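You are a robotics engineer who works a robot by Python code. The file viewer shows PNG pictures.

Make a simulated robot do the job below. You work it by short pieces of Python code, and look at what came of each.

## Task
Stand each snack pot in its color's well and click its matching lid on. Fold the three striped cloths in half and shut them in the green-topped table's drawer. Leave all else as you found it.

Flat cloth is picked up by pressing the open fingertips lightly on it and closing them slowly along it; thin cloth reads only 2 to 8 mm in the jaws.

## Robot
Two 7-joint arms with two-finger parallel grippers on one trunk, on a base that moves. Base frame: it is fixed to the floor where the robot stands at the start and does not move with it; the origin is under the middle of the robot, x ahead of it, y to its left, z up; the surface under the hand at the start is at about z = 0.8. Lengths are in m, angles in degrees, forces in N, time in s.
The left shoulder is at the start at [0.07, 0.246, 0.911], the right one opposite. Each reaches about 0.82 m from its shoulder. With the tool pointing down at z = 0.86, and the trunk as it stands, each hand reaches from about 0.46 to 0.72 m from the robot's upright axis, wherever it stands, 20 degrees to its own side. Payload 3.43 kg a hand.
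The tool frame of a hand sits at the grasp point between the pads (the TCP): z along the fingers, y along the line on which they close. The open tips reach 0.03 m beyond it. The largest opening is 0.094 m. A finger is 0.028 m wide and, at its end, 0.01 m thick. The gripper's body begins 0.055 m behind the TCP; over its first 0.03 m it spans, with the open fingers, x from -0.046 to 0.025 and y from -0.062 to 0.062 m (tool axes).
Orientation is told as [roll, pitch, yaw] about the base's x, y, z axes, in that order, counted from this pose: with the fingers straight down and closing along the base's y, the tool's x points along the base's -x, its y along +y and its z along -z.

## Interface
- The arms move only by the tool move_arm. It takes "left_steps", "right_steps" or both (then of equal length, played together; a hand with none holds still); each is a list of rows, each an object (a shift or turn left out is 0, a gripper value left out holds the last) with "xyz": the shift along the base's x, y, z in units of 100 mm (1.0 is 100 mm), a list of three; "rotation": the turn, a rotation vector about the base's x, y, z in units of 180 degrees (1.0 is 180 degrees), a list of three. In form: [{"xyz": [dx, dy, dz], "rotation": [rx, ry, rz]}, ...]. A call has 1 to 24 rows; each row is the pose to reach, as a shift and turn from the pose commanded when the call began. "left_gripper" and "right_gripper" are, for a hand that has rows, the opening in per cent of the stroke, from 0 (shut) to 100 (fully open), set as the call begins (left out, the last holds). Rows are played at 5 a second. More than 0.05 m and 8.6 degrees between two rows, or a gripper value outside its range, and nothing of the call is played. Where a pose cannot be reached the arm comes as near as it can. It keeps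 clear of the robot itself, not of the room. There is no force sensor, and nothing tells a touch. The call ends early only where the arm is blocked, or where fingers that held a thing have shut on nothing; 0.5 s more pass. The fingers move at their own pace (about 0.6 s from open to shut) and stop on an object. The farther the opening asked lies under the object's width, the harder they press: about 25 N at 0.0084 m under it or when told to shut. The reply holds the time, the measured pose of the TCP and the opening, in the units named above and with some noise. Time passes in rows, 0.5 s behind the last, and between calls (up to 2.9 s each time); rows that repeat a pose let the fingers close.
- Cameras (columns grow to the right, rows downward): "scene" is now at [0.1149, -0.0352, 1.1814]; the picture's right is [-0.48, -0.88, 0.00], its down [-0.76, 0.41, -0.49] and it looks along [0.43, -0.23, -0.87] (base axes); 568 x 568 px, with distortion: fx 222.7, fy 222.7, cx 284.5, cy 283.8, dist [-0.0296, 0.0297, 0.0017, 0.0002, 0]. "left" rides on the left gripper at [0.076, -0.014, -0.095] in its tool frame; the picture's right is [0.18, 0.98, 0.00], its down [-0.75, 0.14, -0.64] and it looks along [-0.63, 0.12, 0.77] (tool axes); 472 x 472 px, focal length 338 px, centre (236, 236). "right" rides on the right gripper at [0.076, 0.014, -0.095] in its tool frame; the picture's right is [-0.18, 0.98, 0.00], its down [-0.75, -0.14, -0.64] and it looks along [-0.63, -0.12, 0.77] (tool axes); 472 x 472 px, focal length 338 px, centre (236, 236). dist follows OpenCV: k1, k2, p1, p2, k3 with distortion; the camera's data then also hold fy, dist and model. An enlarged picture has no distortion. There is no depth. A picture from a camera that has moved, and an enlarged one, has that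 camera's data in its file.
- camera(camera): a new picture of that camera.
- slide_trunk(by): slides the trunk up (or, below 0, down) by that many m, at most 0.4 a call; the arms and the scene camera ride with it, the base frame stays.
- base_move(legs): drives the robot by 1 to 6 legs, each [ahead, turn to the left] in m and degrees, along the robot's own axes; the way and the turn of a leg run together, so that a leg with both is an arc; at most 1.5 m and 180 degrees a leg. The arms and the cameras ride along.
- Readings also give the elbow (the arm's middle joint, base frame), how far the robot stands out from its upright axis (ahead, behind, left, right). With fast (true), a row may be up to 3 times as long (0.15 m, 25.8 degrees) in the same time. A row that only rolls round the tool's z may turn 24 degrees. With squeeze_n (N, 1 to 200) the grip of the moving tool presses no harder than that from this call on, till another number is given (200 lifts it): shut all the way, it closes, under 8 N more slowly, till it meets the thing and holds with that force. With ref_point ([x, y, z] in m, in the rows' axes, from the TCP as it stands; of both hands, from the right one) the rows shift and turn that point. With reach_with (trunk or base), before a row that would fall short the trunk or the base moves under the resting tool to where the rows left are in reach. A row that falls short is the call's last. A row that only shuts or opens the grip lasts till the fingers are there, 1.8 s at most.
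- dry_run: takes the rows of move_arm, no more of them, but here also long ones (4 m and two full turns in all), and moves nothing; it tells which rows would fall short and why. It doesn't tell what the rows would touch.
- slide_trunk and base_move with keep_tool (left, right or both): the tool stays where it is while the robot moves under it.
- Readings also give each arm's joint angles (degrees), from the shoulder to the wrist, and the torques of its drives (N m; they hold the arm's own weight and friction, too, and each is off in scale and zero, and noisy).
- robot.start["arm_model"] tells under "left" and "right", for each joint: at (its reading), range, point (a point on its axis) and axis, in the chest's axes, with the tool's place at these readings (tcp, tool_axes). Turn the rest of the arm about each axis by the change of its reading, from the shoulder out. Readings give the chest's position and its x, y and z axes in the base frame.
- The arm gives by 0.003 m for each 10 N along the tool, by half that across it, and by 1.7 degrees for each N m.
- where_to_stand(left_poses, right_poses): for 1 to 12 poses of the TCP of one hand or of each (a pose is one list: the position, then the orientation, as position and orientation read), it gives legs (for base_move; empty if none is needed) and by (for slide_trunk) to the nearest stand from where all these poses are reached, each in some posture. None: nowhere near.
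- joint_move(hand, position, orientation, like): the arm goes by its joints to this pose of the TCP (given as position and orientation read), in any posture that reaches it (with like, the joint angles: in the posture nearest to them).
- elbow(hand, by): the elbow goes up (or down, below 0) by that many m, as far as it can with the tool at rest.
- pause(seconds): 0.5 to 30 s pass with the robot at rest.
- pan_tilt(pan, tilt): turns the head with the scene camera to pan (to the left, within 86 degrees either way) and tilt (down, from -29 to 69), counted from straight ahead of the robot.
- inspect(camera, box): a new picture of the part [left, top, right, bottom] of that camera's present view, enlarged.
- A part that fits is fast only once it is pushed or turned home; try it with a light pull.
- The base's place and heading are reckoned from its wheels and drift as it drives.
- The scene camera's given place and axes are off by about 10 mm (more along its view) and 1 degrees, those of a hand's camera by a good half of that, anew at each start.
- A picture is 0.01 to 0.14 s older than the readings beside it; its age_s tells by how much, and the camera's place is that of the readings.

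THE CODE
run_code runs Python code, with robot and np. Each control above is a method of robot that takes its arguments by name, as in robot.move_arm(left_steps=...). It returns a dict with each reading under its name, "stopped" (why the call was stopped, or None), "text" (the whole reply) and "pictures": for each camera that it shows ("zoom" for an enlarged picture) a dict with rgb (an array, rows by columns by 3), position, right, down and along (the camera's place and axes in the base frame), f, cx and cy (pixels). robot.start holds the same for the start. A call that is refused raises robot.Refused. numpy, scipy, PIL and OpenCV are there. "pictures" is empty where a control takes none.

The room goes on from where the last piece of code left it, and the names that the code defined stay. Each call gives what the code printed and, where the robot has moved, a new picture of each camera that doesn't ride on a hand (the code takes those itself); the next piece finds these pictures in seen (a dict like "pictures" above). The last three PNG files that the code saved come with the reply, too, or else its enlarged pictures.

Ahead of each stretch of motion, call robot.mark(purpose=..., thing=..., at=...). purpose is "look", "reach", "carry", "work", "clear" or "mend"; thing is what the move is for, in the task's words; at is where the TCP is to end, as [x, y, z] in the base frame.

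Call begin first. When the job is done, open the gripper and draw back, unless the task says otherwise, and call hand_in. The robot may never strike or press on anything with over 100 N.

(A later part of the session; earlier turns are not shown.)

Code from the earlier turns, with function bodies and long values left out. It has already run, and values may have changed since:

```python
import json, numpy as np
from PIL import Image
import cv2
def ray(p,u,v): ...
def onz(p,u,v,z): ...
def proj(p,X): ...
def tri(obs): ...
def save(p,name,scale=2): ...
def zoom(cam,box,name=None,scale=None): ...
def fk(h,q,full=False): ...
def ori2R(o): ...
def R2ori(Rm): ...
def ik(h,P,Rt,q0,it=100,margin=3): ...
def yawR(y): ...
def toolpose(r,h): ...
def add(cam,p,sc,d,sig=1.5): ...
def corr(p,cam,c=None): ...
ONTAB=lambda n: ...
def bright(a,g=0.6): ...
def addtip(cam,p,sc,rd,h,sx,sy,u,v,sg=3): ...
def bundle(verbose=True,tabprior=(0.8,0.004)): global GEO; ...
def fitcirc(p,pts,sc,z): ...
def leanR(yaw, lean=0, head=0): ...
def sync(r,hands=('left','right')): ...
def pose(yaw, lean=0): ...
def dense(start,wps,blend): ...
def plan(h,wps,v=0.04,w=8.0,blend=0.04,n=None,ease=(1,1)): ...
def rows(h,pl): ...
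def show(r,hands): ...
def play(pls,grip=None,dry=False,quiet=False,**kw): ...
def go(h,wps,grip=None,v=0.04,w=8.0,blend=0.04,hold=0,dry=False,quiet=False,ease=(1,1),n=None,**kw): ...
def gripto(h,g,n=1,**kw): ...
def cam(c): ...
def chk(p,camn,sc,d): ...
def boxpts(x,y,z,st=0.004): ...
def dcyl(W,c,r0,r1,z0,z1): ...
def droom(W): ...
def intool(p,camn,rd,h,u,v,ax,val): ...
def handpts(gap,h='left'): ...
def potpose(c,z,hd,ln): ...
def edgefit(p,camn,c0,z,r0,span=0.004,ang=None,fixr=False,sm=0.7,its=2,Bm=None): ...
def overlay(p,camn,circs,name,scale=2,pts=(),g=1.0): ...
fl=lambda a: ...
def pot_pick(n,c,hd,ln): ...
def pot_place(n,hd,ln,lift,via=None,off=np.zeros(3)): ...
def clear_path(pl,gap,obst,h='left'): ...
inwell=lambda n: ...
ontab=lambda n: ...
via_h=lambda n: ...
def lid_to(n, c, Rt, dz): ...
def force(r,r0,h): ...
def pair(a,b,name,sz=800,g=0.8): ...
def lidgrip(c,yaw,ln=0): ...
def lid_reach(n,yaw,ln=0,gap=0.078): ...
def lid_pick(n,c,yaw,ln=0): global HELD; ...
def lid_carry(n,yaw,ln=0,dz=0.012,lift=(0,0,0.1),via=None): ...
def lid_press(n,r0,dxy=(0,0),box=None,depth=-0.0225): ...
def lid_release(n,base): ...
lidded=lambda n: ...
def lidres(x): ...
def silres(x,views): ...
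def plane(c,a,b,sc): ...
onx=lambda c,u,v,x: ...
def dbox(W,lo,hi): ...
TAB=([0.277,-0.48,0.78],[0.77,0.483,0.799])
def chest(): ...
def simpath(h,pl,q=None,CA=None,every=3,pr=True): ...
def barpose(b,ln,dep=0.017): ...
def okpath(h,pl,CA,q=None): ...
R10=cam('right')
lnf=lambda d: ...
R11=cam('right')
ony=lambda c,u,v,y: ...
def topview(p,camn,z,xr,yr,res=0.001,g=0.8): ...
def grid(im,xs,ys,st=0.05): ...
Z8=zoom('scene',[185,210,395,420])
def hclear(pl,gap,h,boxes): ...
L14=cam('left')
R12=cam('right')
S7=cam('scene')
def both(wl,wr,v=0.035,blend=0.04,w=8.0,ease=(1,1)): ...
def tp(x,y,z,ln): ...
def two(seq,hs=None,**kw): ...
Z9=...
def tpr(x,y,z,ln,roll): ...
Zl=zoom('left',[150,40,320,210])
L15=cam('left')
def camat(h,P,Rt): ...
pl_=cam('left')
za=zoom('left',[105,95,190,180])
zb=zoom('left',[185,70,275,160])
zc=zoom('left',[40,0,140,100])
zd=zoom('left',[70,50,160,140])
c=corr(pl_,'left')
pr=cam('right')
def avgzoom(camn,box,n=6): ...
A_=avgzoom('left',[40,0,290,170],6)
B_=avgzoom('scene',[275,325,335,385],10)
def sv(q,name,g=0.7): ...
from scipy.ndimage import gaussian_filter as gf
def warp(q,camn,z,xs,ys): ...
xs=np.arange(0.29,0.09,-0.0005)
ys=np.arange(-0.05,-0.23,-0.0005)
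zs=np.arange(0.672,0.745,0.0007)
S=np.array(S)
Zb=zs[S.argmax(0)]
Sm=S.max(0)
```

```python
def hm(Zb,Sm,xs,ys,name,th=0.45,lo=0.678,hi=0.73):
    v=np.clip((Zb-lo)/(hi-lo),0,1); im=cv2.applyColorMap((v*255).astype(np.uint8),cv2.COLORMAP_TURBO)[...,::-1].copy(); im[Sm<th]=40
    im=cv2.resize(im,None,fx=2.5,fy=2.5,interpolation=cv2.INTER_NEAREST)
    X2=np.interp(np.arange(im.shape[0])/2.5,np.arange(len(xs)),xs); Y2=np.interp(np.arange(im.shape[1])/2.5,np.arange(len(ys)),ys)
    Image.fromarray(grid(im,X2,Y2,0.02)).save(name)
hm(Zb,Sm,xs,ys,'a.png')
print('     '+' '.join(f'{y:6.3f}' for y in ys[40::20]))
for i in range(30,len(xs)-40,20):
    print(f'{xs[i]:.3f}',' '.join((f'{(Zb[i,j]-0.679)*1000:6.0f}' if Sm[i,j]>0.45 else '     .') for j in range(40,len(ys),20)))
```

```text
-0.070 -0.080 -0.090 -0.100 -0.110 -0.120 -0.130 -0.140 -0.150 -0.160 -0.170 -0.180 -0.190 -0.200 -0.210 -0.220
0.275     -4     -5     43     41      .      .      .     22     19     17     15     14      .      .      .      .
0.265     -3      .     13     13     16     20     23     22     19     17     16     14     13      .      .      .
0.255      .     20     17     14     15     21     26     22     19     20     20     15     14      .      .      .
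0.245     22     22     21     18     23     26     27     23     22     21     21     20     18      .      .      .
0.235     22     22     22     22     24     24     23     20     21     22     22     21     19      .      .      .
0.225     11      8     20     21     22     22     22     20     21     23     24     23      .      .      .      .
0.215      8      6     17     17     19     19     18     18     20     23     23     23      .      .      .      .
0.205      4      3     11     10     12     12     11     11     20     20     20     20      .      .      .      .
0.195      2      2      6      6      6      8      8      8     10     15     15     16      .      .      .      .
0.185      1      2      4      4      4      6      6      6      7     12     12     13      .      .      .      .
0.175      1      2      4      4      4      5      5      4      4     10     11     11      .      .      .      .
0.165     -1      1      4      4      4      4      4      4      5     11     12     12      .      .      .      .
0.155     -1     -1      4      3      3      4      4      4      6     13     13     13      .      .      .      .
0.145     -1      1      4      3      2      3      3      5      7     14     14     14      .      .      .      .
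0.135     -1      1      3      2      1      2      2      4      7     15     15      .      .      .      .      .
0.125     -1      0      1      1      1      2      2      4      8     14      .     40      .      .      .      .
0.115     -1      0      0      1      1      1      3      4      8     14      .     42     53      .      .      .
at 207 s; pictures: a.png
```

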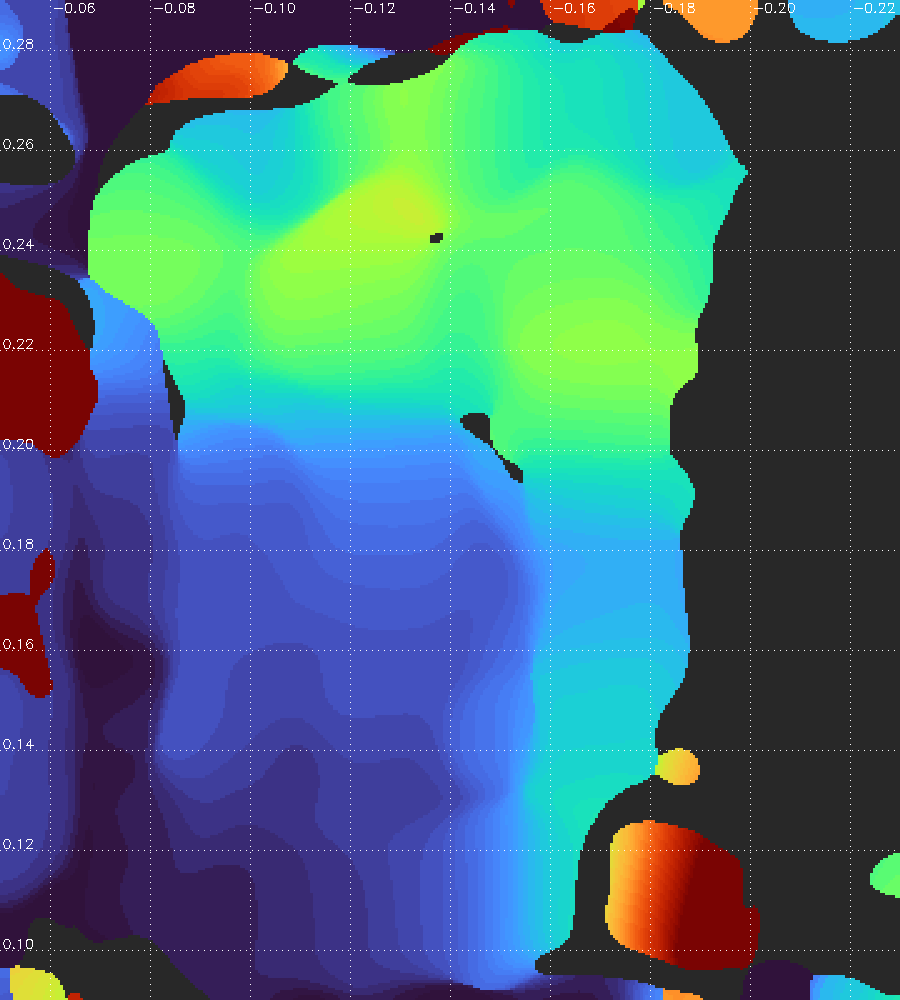

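```python
def campose(h,P,Rt):
    s=-1 if h=='left' else 1
    pos=P+Rt@np.array([0.076,0.014*s,-0.095]); 
    rt=Rt@np.array([-0.18*s,0.98,0]); dn=Rt@np.array([-0.75,-0.14*s,-0.64]); al=Rt@np.array([-0.63,-0.12*s,0.77])
    return dict(position=pos,right=rt,down=dn,along=al,f=338,cx=236,cy=236)
T=np.array([[0.26,-0.079,0.70],[0.20,-0.079,0.69],[0.135,-0.08,0.684]])
res=[]
for yaw in (45,60,75):
  for ln in (55,62,70):
    for x in (0.17,0.21):
      for y in (0.11,0.14):
        for z in (0.82,0.84):
            P=np.array([x,y,z]); Rl=pose(yaw,ln); c=campose('left',P,Rl); uv=proj(c,T)
            d=c['position']-T[0]; ang=np.degrees(np.arctan2(d[1],d[2]))
            if uv.min()<12 or not(42<ang<46.5): continue
            pl=plan('left',[(P,Rl)])
            ok,qa,qb=okpath('left',pl,chest())
            print(yaw,ln,P,round(ang),c['position'].round(3),uv.round().tolist(),ok,'J6',qa[5],qb[5],'J7',qa[6],hclear(pl,0.045,'left',[TAB]))
```

```text
60 55 [0.21 0.14 0.82] 46 [0.239 0.163 0.937] [[43.0, 43.0], [121.0, 37.0], [192.0, 26.0]] True J6 38.0 51.0 J7 -128.0 [15]
60 55 [0.21 0.14 0.84] 43 [0.239 0.163 0.957] [[53.0, 62.0], [125.0, 55.0], [191.0, 43.0]] True J6 38.0 54.0 J7 -126.0 [33]
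60 62 [0.21 0.11 0.82] 44 [0.246 0.145 0.932] [[58.0, 104.0], [133.0, 97.0], [200.0, 87.0]] True J6 38.0 52.0 J7 -136.0 [6]
60 62 [0.21 0.14 0.84] 45 [0.246 0.175 0.952] [[56.0, 95.0], [125.0, 89.0], [188.0, 80.0]] True J6 39.0 58.0 J7 -137.0 [26]
60 70 [0.17 0.11 0.84] 44 [0.214 0.158 0.944] [[14.0, 164.0], [91.0, 157.0], [158.0, 145.0]] True J6 38.0 54.0 J7 -145.0 [22]
60 70 [0.21 0.11 0.84] 44 [0.254 0.158 0.944] [[65.0, 154.0], [133.0, 147.0], [195.0, 137.0]] True J6 38.0 60.0 J7 -145.0 [17]
75 55 [0.17 0.11 0.82] 43 [0.192 0.139 0.937] [[64.0, 53.0], [144.0, 61.0], [219.0, 64.0]] True J6 26.0 34.0 J7 -118.0 [25]
75 55 [0.17 0.14 0.82] 46 [0.192 0.169 0.937] [[63.0, 22.0], [141.0, 32.0], [214.0, 36.0]] True J6 32.0 35.0 J7 -125.0 [24]
75 55 [0.17 0.14 0.84] 44 [0.192 0.169 0.957] [[71.0, 42.0], [144.0, 50.0], [213.0, 53.0]] True J6 34.0 36.0 J7 -120.0 [37]
75 55 [0.21 0.11 0.82] 43 [0.232 0.139 0.937] [[117.0, 52.0], [192.0, 60.0], [262.0, 63.0]] True J6 31.0 35.0 J7 -118.0 [15]
75 55 [0.21 0.14 0.82] 46 [0.232 0.169 0.937] [[115.0, 22.0], [187.0, 32.0], [256.0, 36.0]] True J6 35.0 37.0 J7 -125.0 [15]
75 55 [0.21 0.14 0.84] 44 [0.232 0.169 0.957] [[119.0, 41.0], [187.0, 49.0], [252.0, 53.0]] True J6 36.0 39.0 J7 -120.0 [33]
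75 62 [0.17 0.11 0.82] 45 [0.196 0.153 0.932] [[67.0, 86.0], [143.0, 94.0], [214.0, 97.0]] True J6 31.0 34.0 J7 -140.0 [20]
75 62 [0.17 0.11 0.84] 43 [0.196 0.153 0.952] [[74.0, 103.0], [145.0, 110.0], [212.0, 112.0]] True J6 32.0 34.0 J7 -134.0 [33]
75 62 [0.17 0.14 0.84] 46 [0.196 0.183 0.952] [[74.0, 77.0], [143.0, 85.0], [208.0, 89.0]] True J6 35.0 40.0 J7 -138.0 [32]
75 62 [0.21 0.11 0.82] 45 [0.236 0.153 0.932] [[118.0, 85.0], [188.0, 93.0], [255.0, 96.0]] True J6 34.0 37.0 J7 -137.0 [6]
75 62 [0.21 0.11 0.84] 43 [0.236 0.153 0.952] [[122.0, 102.0], [188.0, 109.0], [251.0, 111.0]] True J6 35.0 38.0 J7 -132.0 [26]
75 62 [0.21 0.14 0.84] 46 [0.236 0.183 0.952] [[120.0, 77.0], [184.0, 85.0], [246.0, 88.0]] True J6 36.0 44.0 J7 -136.0 [26]
75 70 [0.17 0.11 0.84] 45 [0.2   0.167 0.944] [[74.0, 138.0], [143.0, 144.0], [208.0, 146.0]] True J6 34.0 41.0 J7 -152.0 [26]
75 70 [0.21 0.11 0.84] 45 [0.24  0.167 0.944] [[120.0, 137.0], [184.0, 143.0], [244.0, 146.0]] True J6 36.0 45.0 J7 -148.0 [17]
at 207 s; pictures: none, as the robot has not moved
```

```python
P=np.array([0.21,0.152,0.84]); Rl=pose(68,54)
pl=plan('left',[(P,Rl)]); c=campose('left',P,Rl); print(proj(c,T).round(), okpath('left',pl,chest()), hclear(pl,0.045,'left',[TAB]))
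robot.mark(purpose='look',thing='yellow striped cloth',at=P.tolist())
r=play({'left':pl})
pl_=cam('left'); save(pl_,'l.png')
uv=proj(corr(pl_,'left'),T); print(uv)
u0=uv[0]; 
A2=avgzoom('left',[u0[0]-15,max(0,u0[1]-40),u0[0]+70,max(0,u0[1]-40)+85],6); sv(A2,'a.png',0.55)
u1=uv[2]
A3=avgzoom('left',[u1[0]-70,max(0,u1[1]-40),u1[0]+15,max(0,u1[1]-40)+85],6); sv(A3,'b.png',0.55)
```

```text
[[ 85.  32.]
 [156.  34.]
 [222.  31.]] (True, array([  74.,   71.,   57.,  125.,  110.,   37., -123.]), array([ 79.,  93.,  58., 126., 121.,  48., -94.])) [33]
left pos [0.2093, 0.1518, 0.8416] ori [-0.3, 54.1, 67.8] gap 0.0446 err mm [-0.7 -0.2  1.6] q [75.5, 93.4, 55.6, 125.6, 121.0, 48.4, -122.7]
[[ 85.2924  24.3831]
 [157.8319  26.7348]
 [225.9074  23.9169]]
at 209 s; pictures: scene, l.png, a.png, b.png
```

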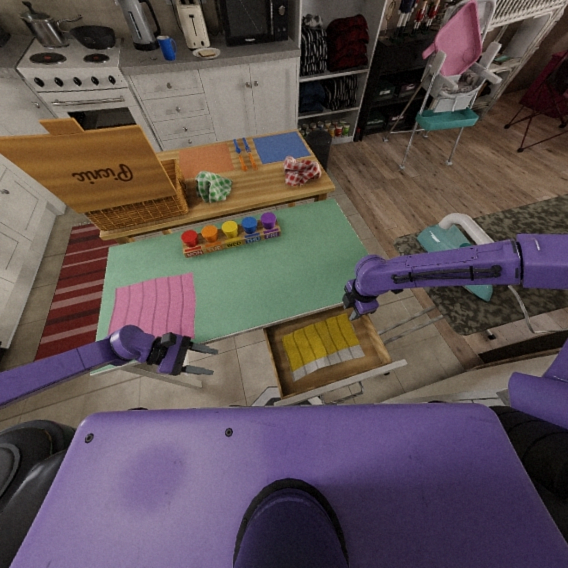

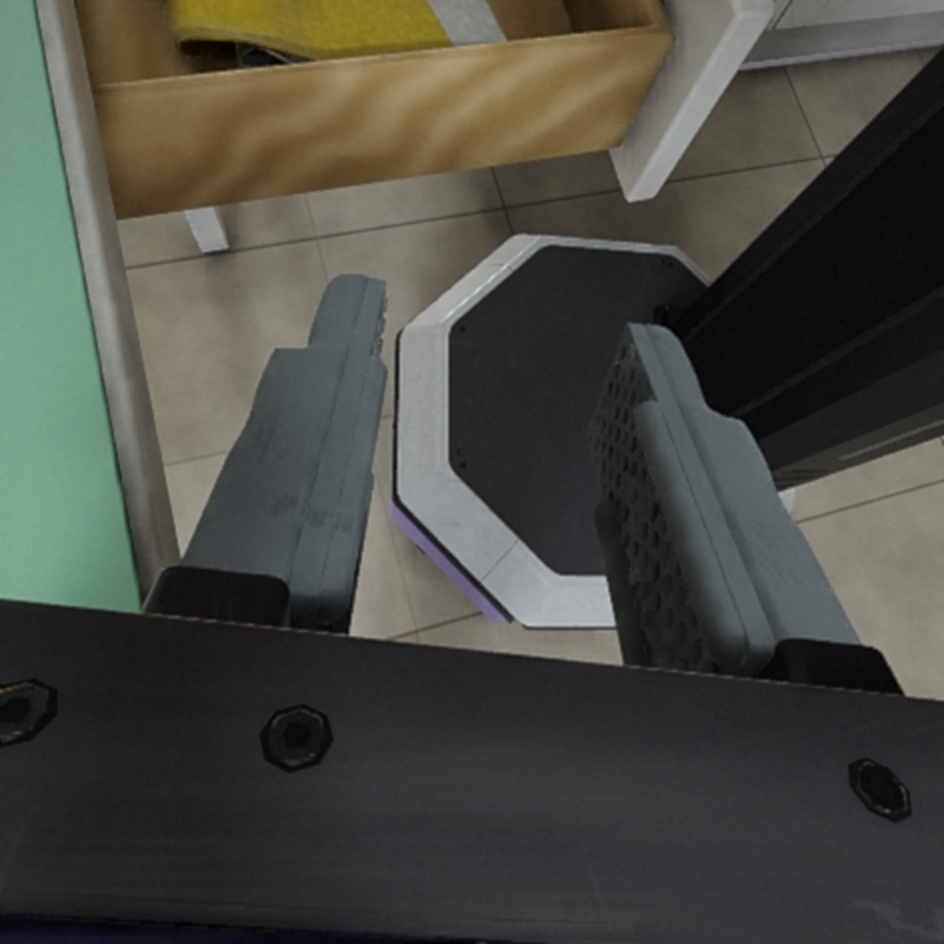

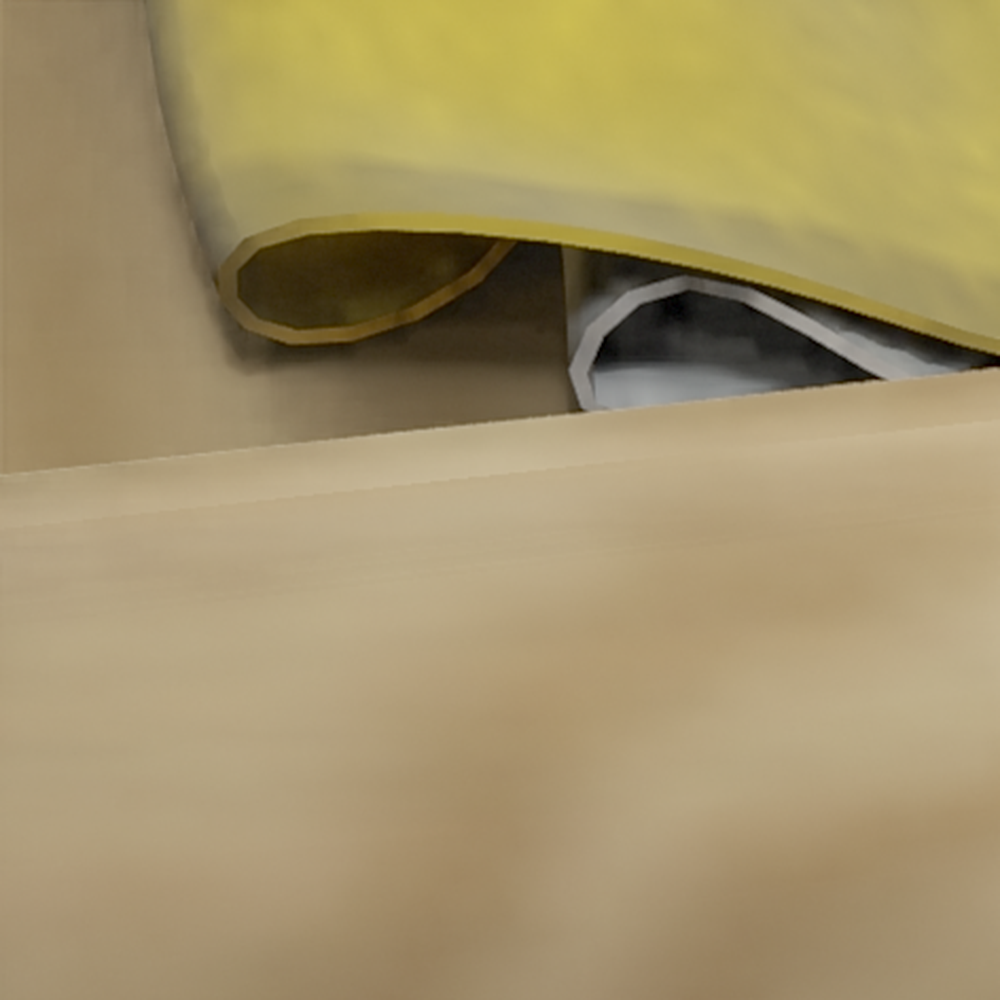

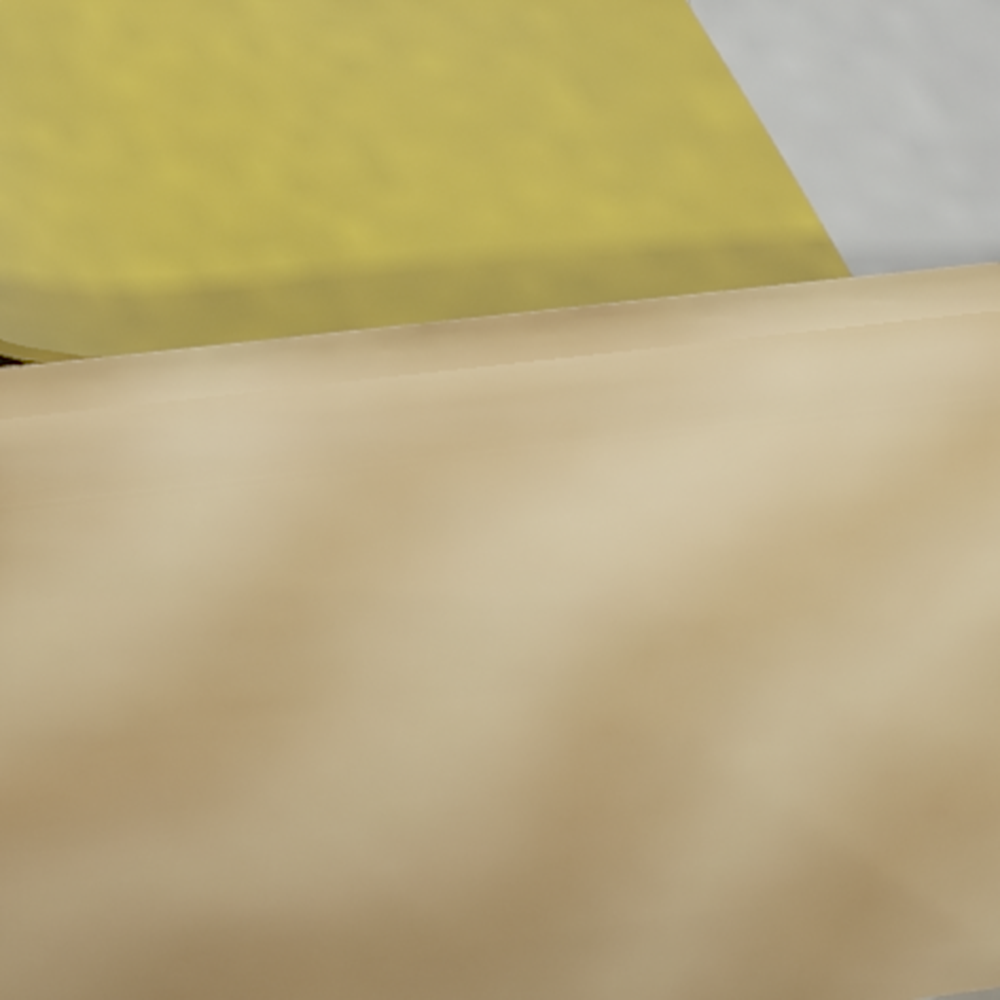

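```python
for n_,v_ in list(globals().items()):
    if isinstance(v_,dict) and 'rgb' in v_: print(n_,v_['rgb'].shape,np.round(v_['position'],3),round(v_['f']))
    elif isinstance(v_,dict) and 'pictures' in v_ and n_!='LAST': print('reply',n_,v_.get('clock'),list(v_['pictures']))
R_=avgzoom('right',[150,0,420,270],6)
B2=avgzoom('scene',[275,300,375,400],10)
xs=np.arange(0.29,0.09,-0.0005); ys=np.arange(-0.13,-0.37,-0.0005)
S=[]
for z in zs:
    a=warp(R_,'right',z,xs,ys); b=warp(B2,'scene',z,xs,ys)
    a=gf(a,1.5)-gf(a,8); b=gf(b,1.5)-gf(b,8)
    s=8
    S.append(gf(a*b,s)/np.sqrt(gf(a*a,s)*gf(b*b,s)+1e-12))
S=np.array(S); Zb=zs[S.argmax(0)]; Sm=S.max(0)
print('     '+' '.join(f'{y:6.3f}' for y in ys[20::20]))
for i in range(30,len(xs)-20,20):
    print(f'{xs[i]:.3f}',' '.join((f'{(Zb[i,j]-0.679)*1000:6.0f}' if Sm[i,j]>0.55 else '     .') for j in range(20,len(ys),20)))
sv(R_,'a.png',0.6); sv(B2,'b.png',0.7)
```

```text
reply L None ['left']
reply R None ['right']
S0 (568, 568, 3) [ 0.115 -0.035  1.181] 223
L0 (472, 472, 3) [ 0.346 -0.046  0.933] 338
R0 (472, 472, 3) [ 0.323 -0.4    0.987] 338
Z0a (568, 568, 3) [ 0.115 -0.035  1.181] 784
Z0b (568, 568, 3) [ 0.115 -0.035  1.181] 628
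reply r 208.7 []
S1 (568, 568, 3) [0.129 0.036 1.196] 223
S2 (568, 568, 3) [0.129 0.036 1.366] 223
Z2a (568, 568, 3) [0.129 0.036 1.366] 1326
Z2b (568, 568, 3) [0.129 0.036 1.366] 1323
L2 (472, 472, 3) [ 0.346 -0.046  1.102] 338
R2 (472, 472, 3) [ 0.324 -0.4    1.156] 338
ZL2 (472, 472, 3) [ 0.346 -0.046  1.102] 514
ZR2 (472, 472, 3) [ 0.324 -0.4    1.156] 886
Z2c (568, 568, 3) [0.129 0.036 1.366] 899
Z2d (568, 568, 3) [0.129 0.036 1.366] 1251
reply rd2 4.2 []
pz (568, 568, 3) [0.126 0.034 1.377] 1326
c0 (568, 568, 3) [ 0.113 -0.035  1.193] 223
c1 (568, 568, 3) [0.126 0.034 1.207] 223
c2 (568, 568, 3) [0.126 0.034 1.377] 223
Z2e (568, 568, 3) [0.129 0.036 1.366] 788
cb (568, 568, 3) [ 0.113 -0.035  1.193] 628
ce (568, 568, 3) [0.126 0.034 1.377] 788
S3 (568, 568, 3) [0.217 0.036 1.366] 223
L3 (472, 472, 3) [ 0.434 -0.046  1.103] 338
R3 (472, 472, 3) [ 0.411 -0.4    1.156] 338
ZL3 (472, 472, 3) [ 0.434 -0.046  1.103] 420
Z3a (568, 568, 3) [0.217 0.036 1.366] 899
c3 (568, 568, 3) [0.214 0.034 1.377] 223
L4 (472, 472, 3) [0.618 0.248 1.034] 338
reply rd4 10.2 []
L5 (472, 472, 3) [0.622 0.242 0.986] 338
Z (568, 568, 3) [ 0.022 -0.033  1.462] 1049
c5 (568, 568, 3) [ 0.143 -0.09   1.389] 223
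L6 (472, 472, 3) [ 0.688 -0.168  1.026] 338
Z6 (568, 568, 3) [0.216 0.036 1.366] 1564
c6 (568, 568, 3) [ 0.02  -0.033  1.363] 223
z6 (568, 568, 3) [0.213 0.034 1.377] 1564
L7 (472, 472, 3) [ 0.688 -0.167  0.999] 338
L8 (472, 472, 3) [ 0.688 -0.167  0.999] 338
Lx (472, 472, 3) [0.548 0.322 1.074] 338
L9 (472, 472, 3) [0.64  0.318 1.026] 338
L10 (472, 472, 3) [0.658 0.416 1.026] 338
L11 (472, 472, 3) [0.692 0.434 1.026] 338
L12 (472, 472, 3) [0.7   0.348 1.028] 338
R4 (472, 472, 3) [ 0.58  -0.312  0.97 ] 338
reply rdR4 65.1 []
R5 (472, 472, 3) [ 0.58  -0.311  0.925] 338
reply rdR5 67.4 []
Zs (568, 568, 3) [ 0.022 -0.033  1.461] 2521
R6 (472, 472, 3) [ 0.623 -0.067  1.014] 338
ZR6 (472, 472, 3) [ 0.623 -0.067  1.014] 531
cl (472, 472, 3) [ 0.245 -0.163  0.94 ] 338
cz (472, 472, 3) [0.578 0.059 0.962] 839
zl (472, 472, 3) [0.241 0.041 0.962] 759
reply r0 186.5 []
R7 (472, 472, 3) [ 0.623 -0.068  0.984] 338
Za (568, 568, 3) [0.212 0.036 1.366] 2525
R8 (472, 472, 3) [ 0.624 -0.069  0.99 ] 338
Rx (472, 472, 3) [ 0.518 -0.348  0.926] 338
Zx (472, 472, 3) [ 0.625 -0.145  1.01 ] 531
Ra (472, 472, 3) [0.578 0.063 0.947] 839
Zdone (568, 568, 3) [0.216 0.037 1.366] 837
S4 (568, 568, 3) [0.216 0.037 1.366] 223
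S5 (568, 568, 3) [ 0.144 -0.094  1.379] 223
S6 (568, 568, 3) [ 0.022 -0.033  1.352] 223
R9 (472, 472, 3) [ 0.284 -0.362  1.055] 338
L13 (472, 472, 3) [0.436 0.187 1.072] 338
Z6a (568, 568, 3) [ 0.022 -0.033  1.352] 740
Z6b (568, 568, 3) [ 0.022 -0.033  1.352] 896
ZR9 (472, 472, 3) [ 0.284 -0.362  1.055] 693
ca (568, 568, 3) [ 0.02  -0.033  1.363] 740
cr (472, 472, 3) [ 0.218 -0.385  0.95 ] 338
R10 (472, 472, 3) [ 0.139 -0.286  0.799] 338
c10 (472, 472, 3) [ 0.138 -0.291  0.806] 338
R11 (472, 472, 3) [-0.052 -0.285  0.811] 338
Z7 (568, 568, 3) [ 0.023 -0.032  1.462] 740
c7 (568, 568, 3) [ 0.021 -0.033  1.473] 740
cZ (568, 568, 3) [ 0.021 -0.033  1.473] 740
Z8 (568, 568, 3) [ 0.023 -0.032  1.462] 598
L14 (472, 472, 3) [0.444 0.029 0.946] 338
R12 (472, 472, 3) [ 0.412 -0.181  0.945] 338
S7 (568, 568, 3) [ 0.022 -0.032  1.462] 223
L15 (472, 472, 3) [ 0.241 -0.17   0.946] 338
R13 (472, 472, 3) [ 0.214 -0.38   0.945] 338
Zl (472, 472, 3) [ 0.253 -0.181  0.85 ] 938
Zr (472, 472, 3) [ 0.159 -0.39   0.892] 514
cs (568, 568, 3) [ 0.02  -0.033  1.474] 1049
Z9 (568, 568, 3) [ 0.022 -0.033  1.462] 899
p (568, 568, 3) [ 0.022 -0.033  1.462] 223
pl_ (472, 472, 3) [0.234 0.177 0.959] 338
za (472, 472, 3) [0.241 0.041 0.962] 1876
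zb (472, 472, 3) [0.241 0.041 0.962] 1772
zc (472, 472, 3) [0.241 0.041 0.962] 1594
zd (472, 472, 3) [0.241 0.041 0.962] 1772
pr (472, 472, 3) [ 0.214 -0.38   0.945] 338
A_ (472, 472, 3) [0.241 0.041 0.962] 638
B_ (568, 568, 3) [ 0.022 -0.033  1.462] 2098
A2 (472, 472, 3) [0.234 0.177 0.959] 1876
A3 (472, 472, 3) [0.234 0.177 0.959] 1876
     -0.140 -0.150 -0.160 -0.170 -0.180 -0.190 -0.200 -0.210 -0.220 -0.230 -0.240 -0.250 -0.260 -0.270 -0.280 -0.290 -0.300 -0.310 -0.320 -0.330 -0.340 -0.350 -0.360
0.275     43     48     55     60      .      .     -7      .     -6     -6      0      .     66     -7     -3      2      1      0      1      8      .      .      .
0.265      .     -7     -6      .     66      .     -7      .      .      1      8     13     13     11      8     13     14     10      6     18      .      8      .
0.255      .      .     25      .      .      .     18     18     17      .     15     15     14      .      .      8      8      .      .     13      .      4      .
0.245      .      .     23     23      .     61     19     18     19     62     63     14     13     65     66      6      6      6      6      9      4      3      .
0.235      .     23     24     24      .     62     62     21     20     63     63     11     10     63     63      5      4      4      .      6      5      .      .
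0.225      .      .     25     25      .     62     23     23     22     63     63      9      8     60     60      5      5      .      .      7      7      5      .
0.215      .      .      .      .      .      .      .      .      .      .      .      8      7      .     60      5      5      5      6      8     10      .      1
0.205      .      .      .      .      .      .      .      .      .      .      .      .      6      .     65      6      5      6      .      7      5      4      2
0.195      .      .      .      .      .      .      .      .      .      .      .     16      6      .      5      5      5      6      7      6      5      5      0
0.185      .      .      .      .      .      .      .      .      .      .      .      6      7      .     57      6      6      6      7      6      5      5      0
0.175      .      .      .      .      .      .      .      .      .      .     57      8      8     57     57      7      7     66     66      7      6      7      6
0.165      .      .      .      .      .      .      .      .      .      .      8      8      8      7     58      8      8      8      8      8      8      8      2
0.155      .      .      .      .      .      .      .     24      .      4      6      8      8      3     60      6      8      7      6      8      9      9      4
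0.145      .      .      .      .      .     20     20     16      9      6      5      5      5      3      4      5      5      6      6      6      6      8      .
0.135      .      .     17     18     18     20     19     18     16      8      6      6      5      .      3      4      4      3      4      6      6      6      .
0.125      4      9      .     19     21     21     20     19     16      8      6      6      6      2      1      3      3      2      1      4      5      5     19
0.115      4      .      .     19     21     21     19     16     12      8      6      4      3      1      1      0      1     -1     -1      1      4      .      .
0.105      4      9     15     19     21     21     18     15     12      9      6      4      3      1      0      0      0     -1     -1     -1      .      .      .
at 209 s; pictures: a.png, b.png
```

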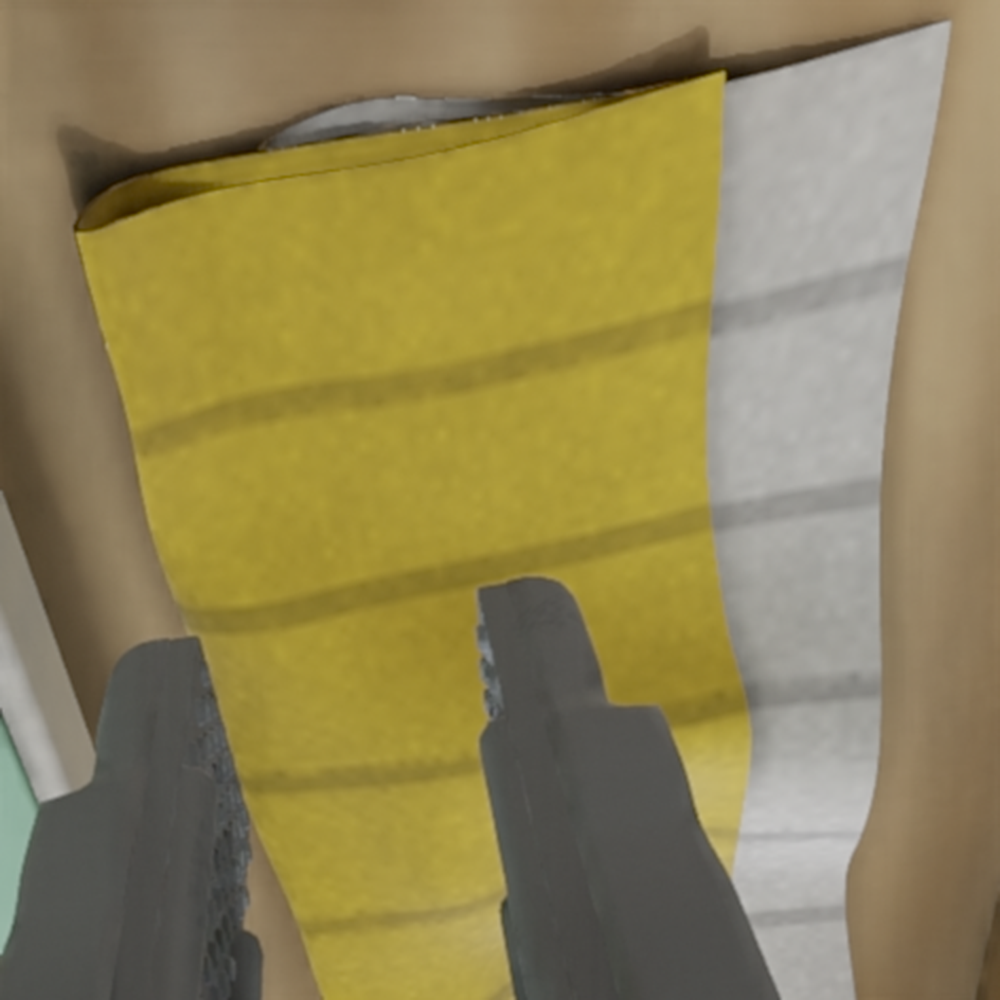

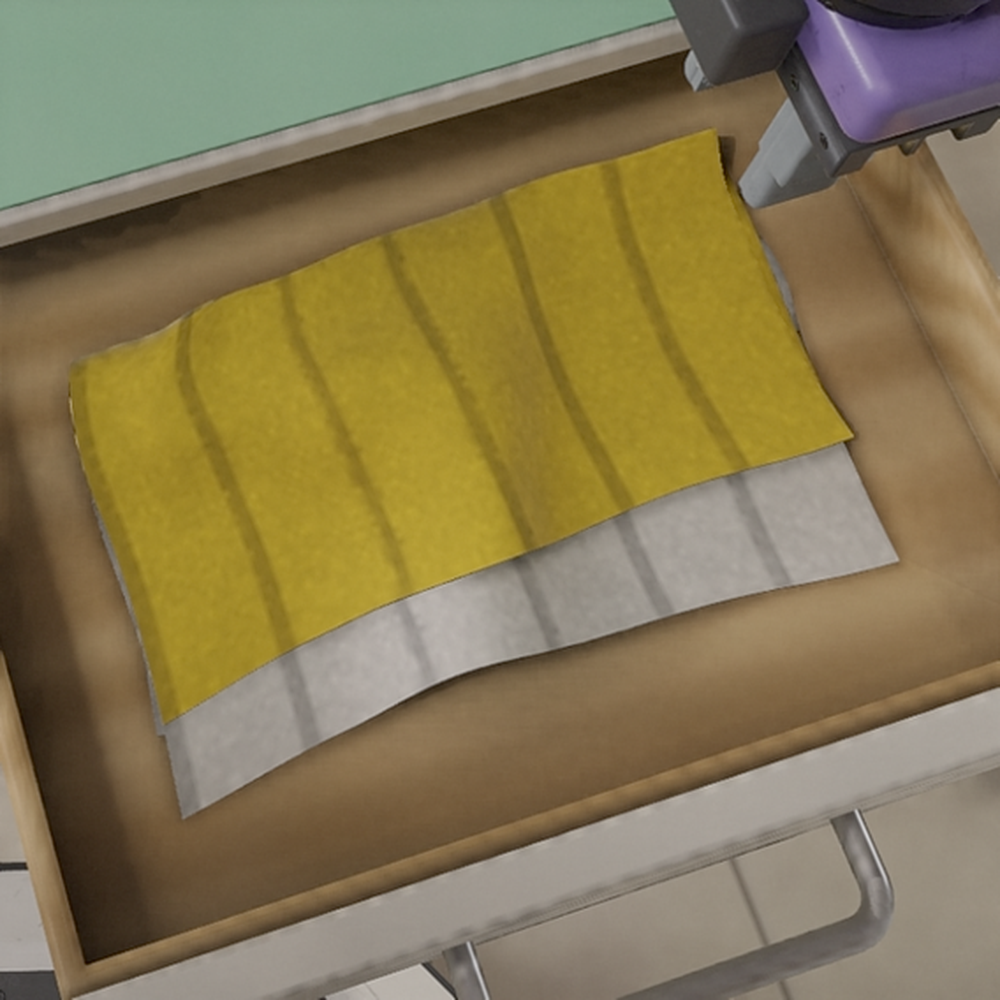

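```python
pair(L14,R12,'a.png',800,0.7); pair(Zl,Z9,'b.png',800,0.7); pair(L15,S7,'c.png',800,0.7)
```

```text
at 209 s; pictures: a.png, b.png, c.png
```

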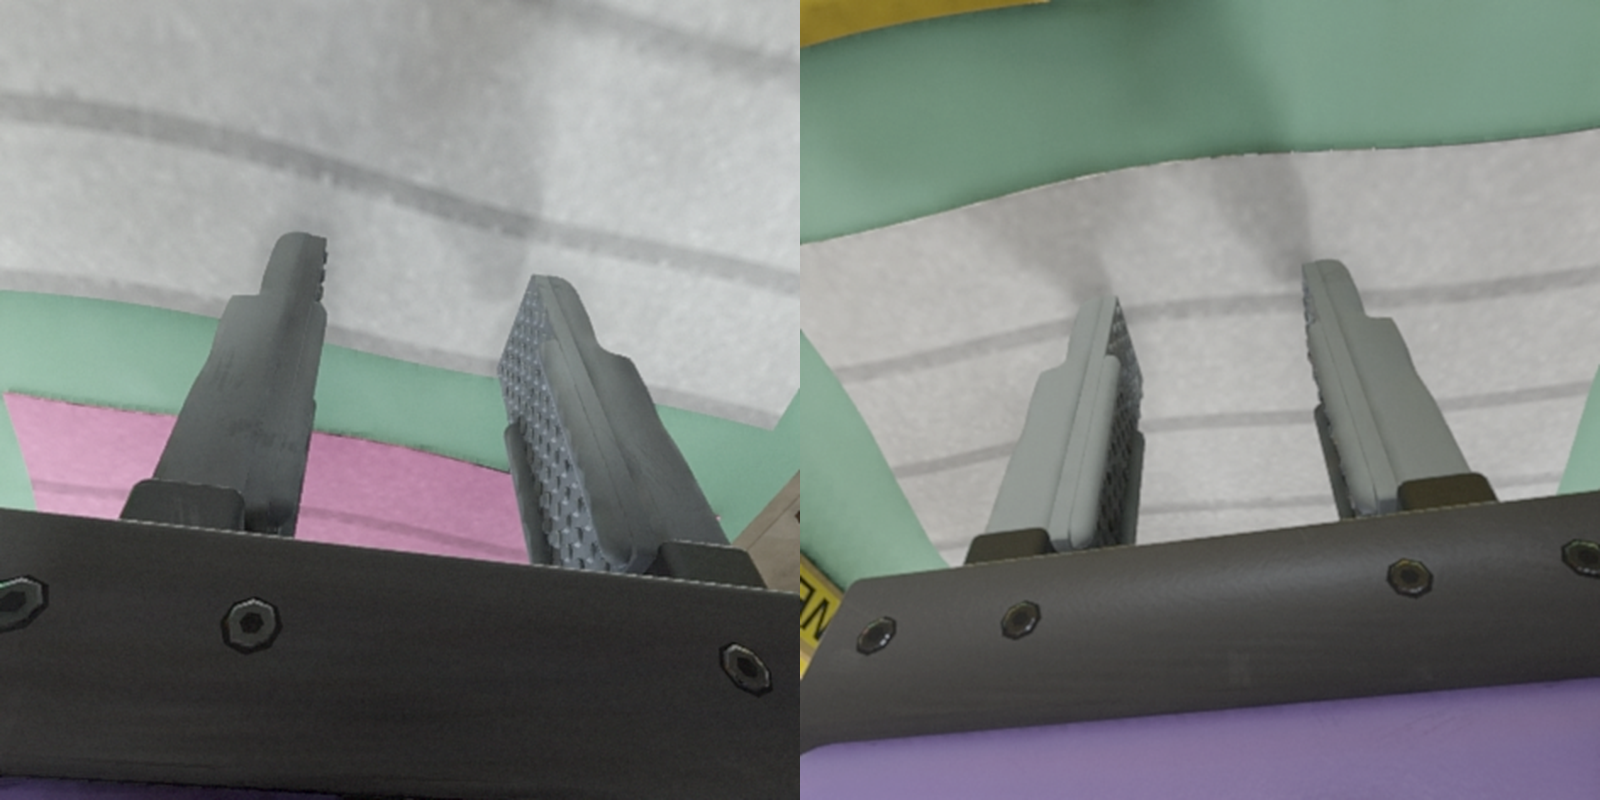

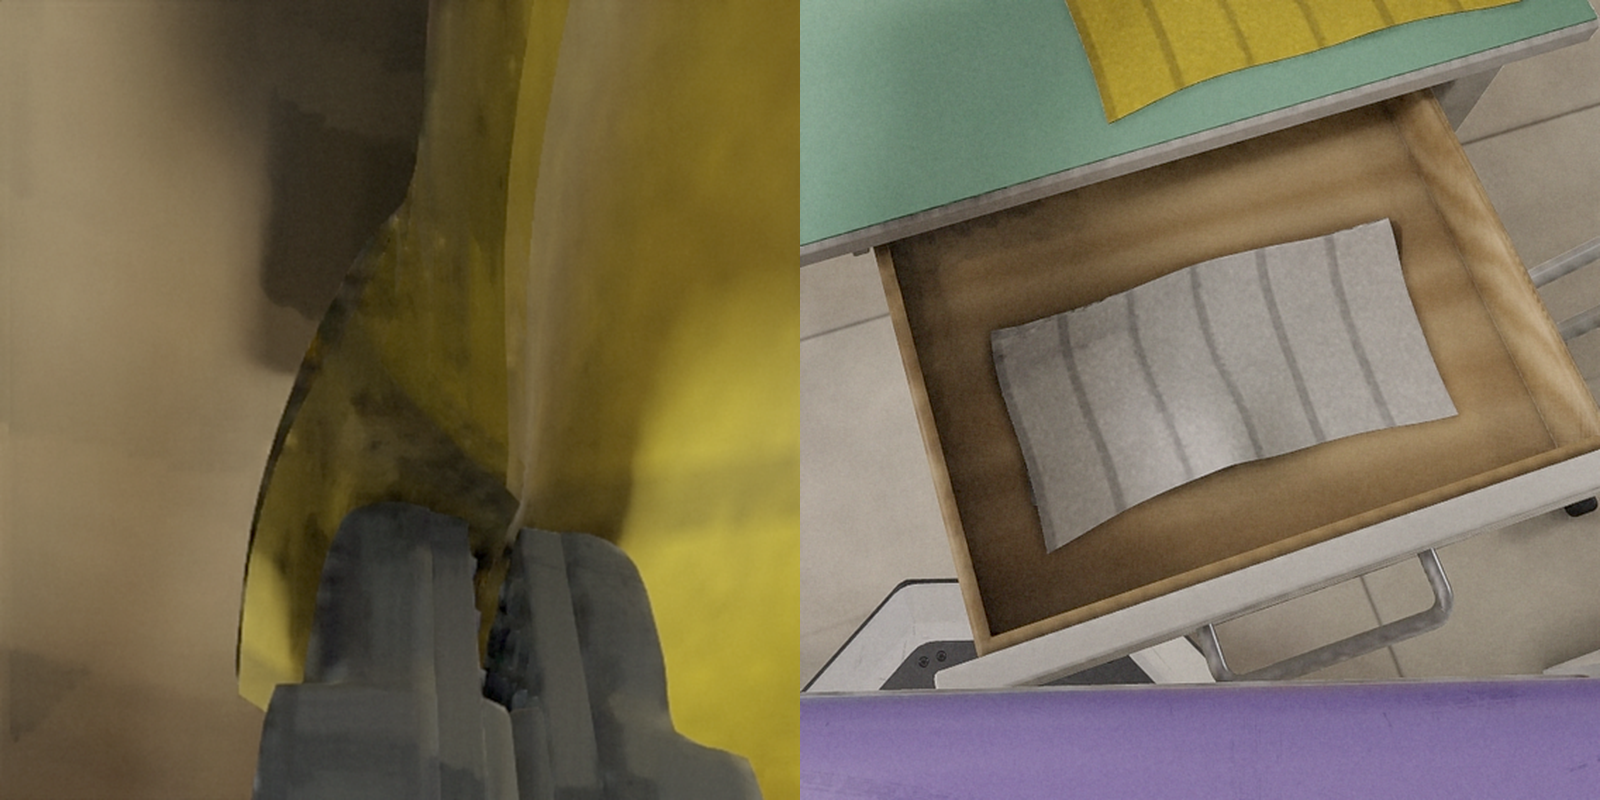

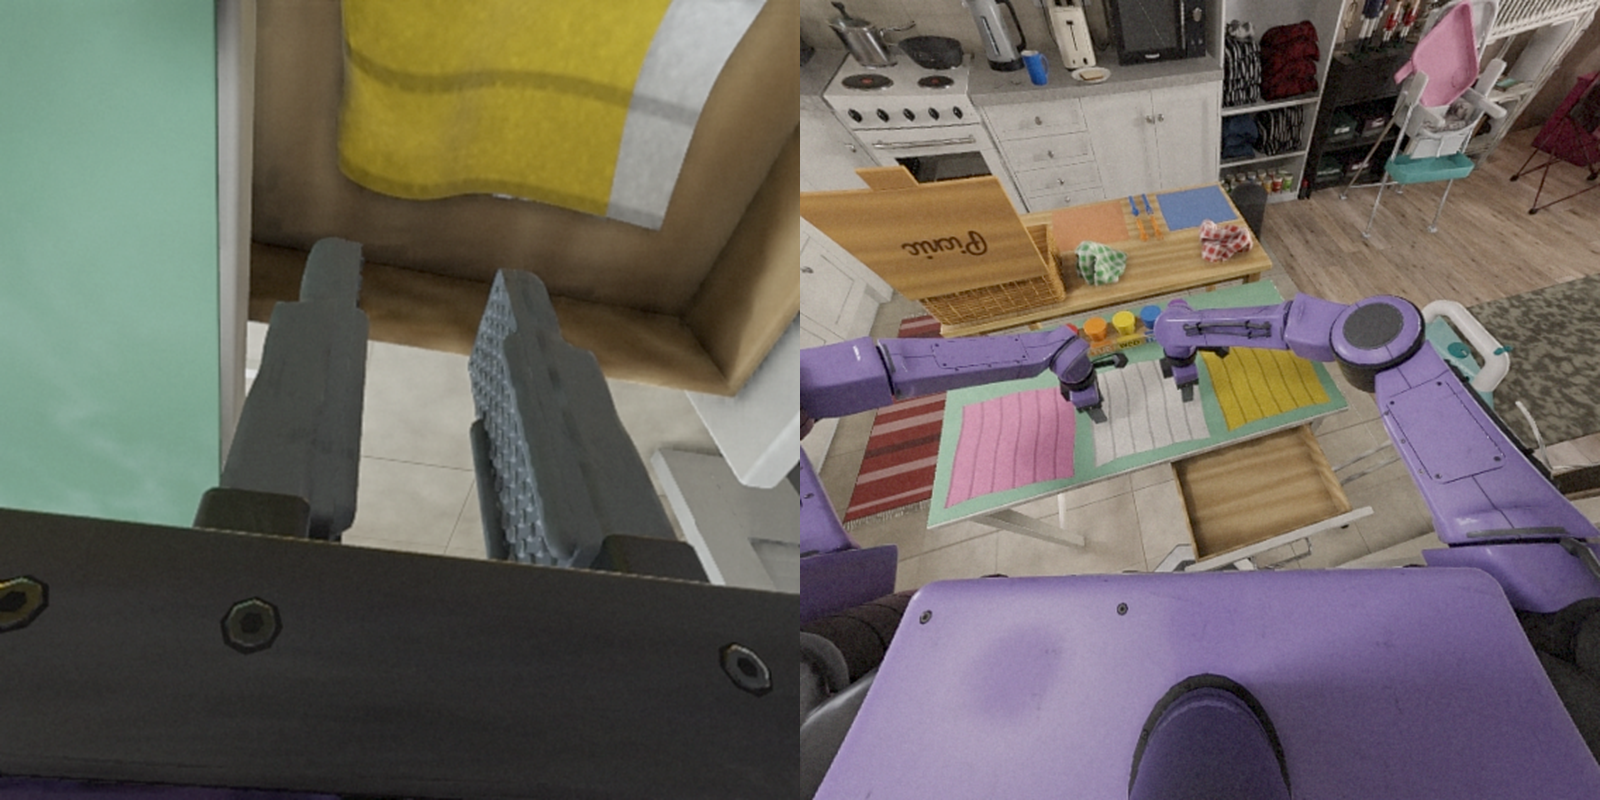

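```python
pair(R11,R10,'a.png',900,0.5)
save(Z8,'b.png',1000/568)
cR=corr(R_,'right'); cB=corr(B2,'scene'); kr=472/1000; ks=568/1000
for n_,(a,b) in {'foldR':((78,232),(716,128)),'yFR':((724,72),(852,437)),'wFR':((949,21),(898,561))}.items():
    print(n_,tri([(cR,a[0]*kr,a[1]*kr),(cB,b[0]*ks,b[1]*ks)]))
cA=corr(A_,'left'); cB1=corr(B_,'scene')
for n_,(a,b) in {'foldL':((312,543),(120,195)),'yFL':((890,413),(273,793)),'wLowL':((902,428),(263,809))}.items():
    print(n_,tri([(cA,a[0]*kr,a[1]*kr),(cB1,b[0]*ks,b[1]*ks)]))
```

```text
foldR (array([ 0.2691, -0.3384,  0.7016]), array([0.0007, 0.0007]))
yFR (array([ 0.1515, -0.3396,  0.6883]), array([0.0005, 0.0005]))
wFR (array([ 0.1094, -0.3387,  0.6793]), array([0.0007, 0.0007]))
foldL (array([ 0.2546, -0.0836,  0.6958]), array([0.0013, 0.0013]))
yFL (array([ 0.1315, -0.0792,  0.681 ]), array([0.0003, 0.0003]))
wLowL (array([ 0.1294, -0.0763,  0.6787]), array([0.0001, 0.0001]))
at 209 s; pictures: a.png, b.png
```

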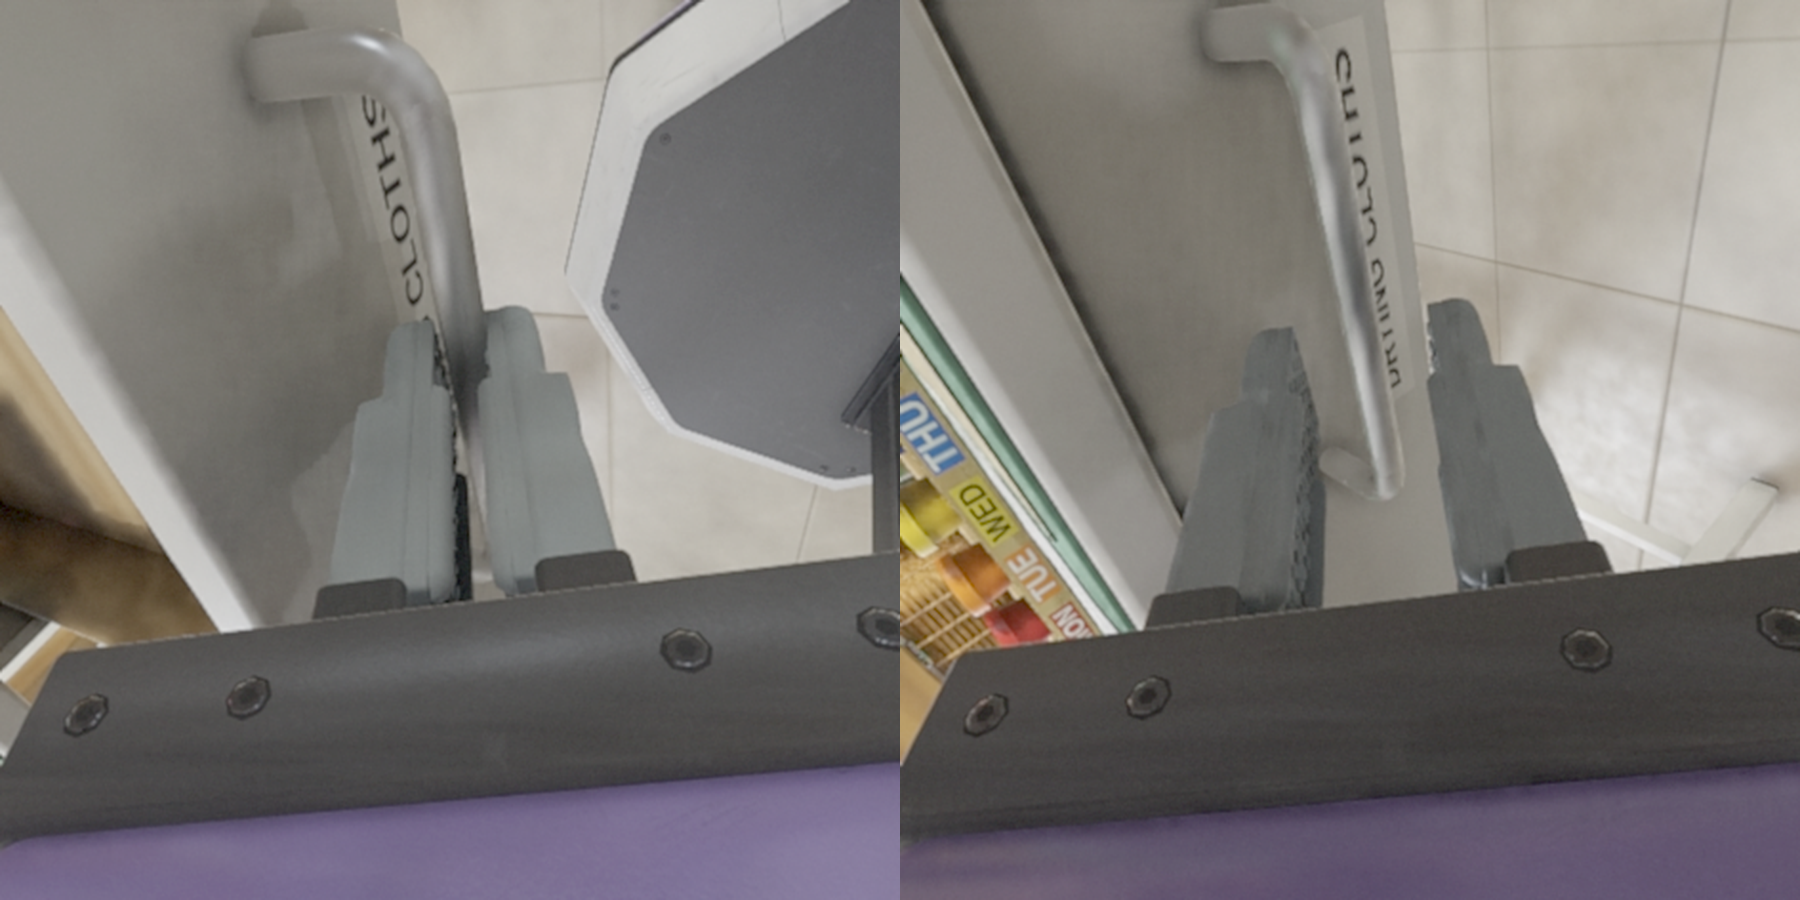

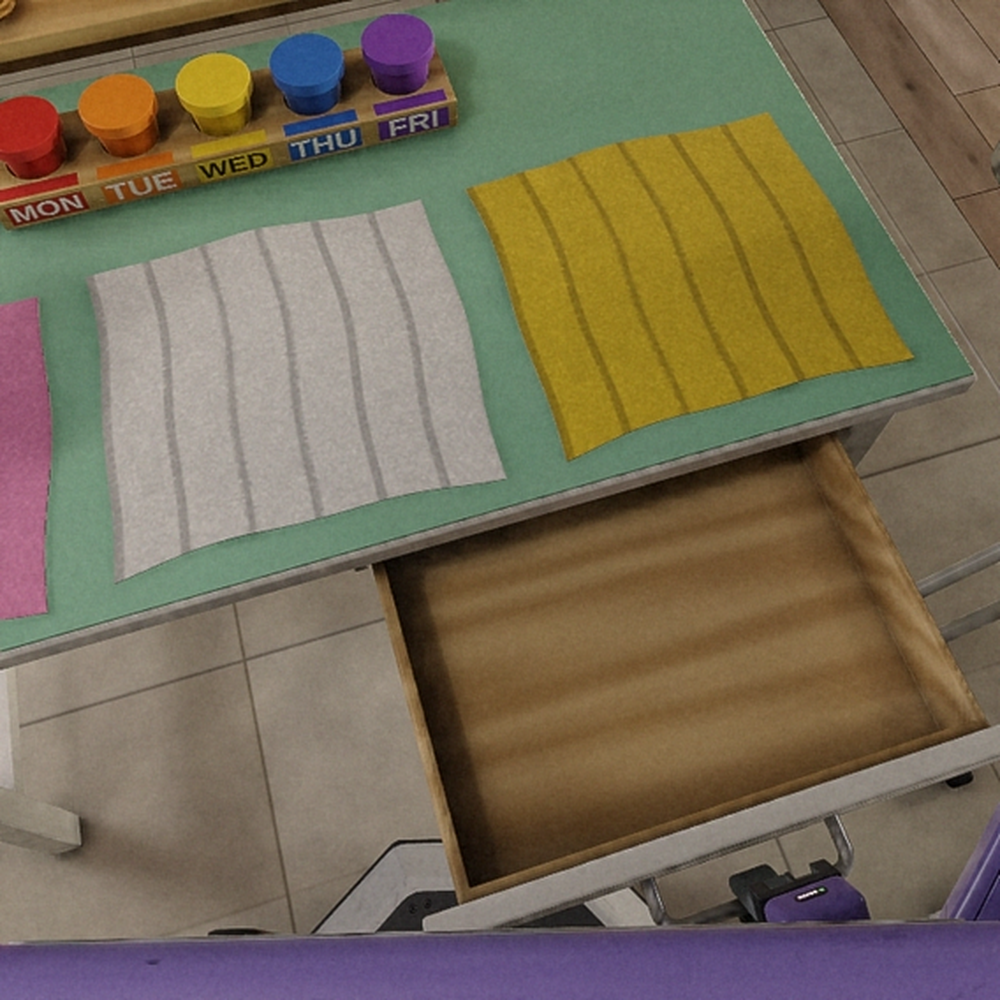

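```python
im,xs_,ys_=topview(Z8,'scene',0.8002,(0.27,0.58),(-0.47,0.17),0.0005)
Image.fromarray(grid(im,xs_,ys_,0.05)).save('a.png')
Pk=avgzoom('scene',[95,255,215,375],8); sv(Pk,'b.png')
q=dict(Pk); q['rgb']=np.clip(Pk['rgb'],0,255).astype(np.uint8)
im,xs_,ys_=topview(q,'scene',0.8002,(0.27,0.58),(0.14,0.49),0.0004)
Image.fromarray(grid(im,xs_,ys_,0.05)).save('c.png')
```

```text
at 209 s; pictures: a.png, b.png, c.png
```

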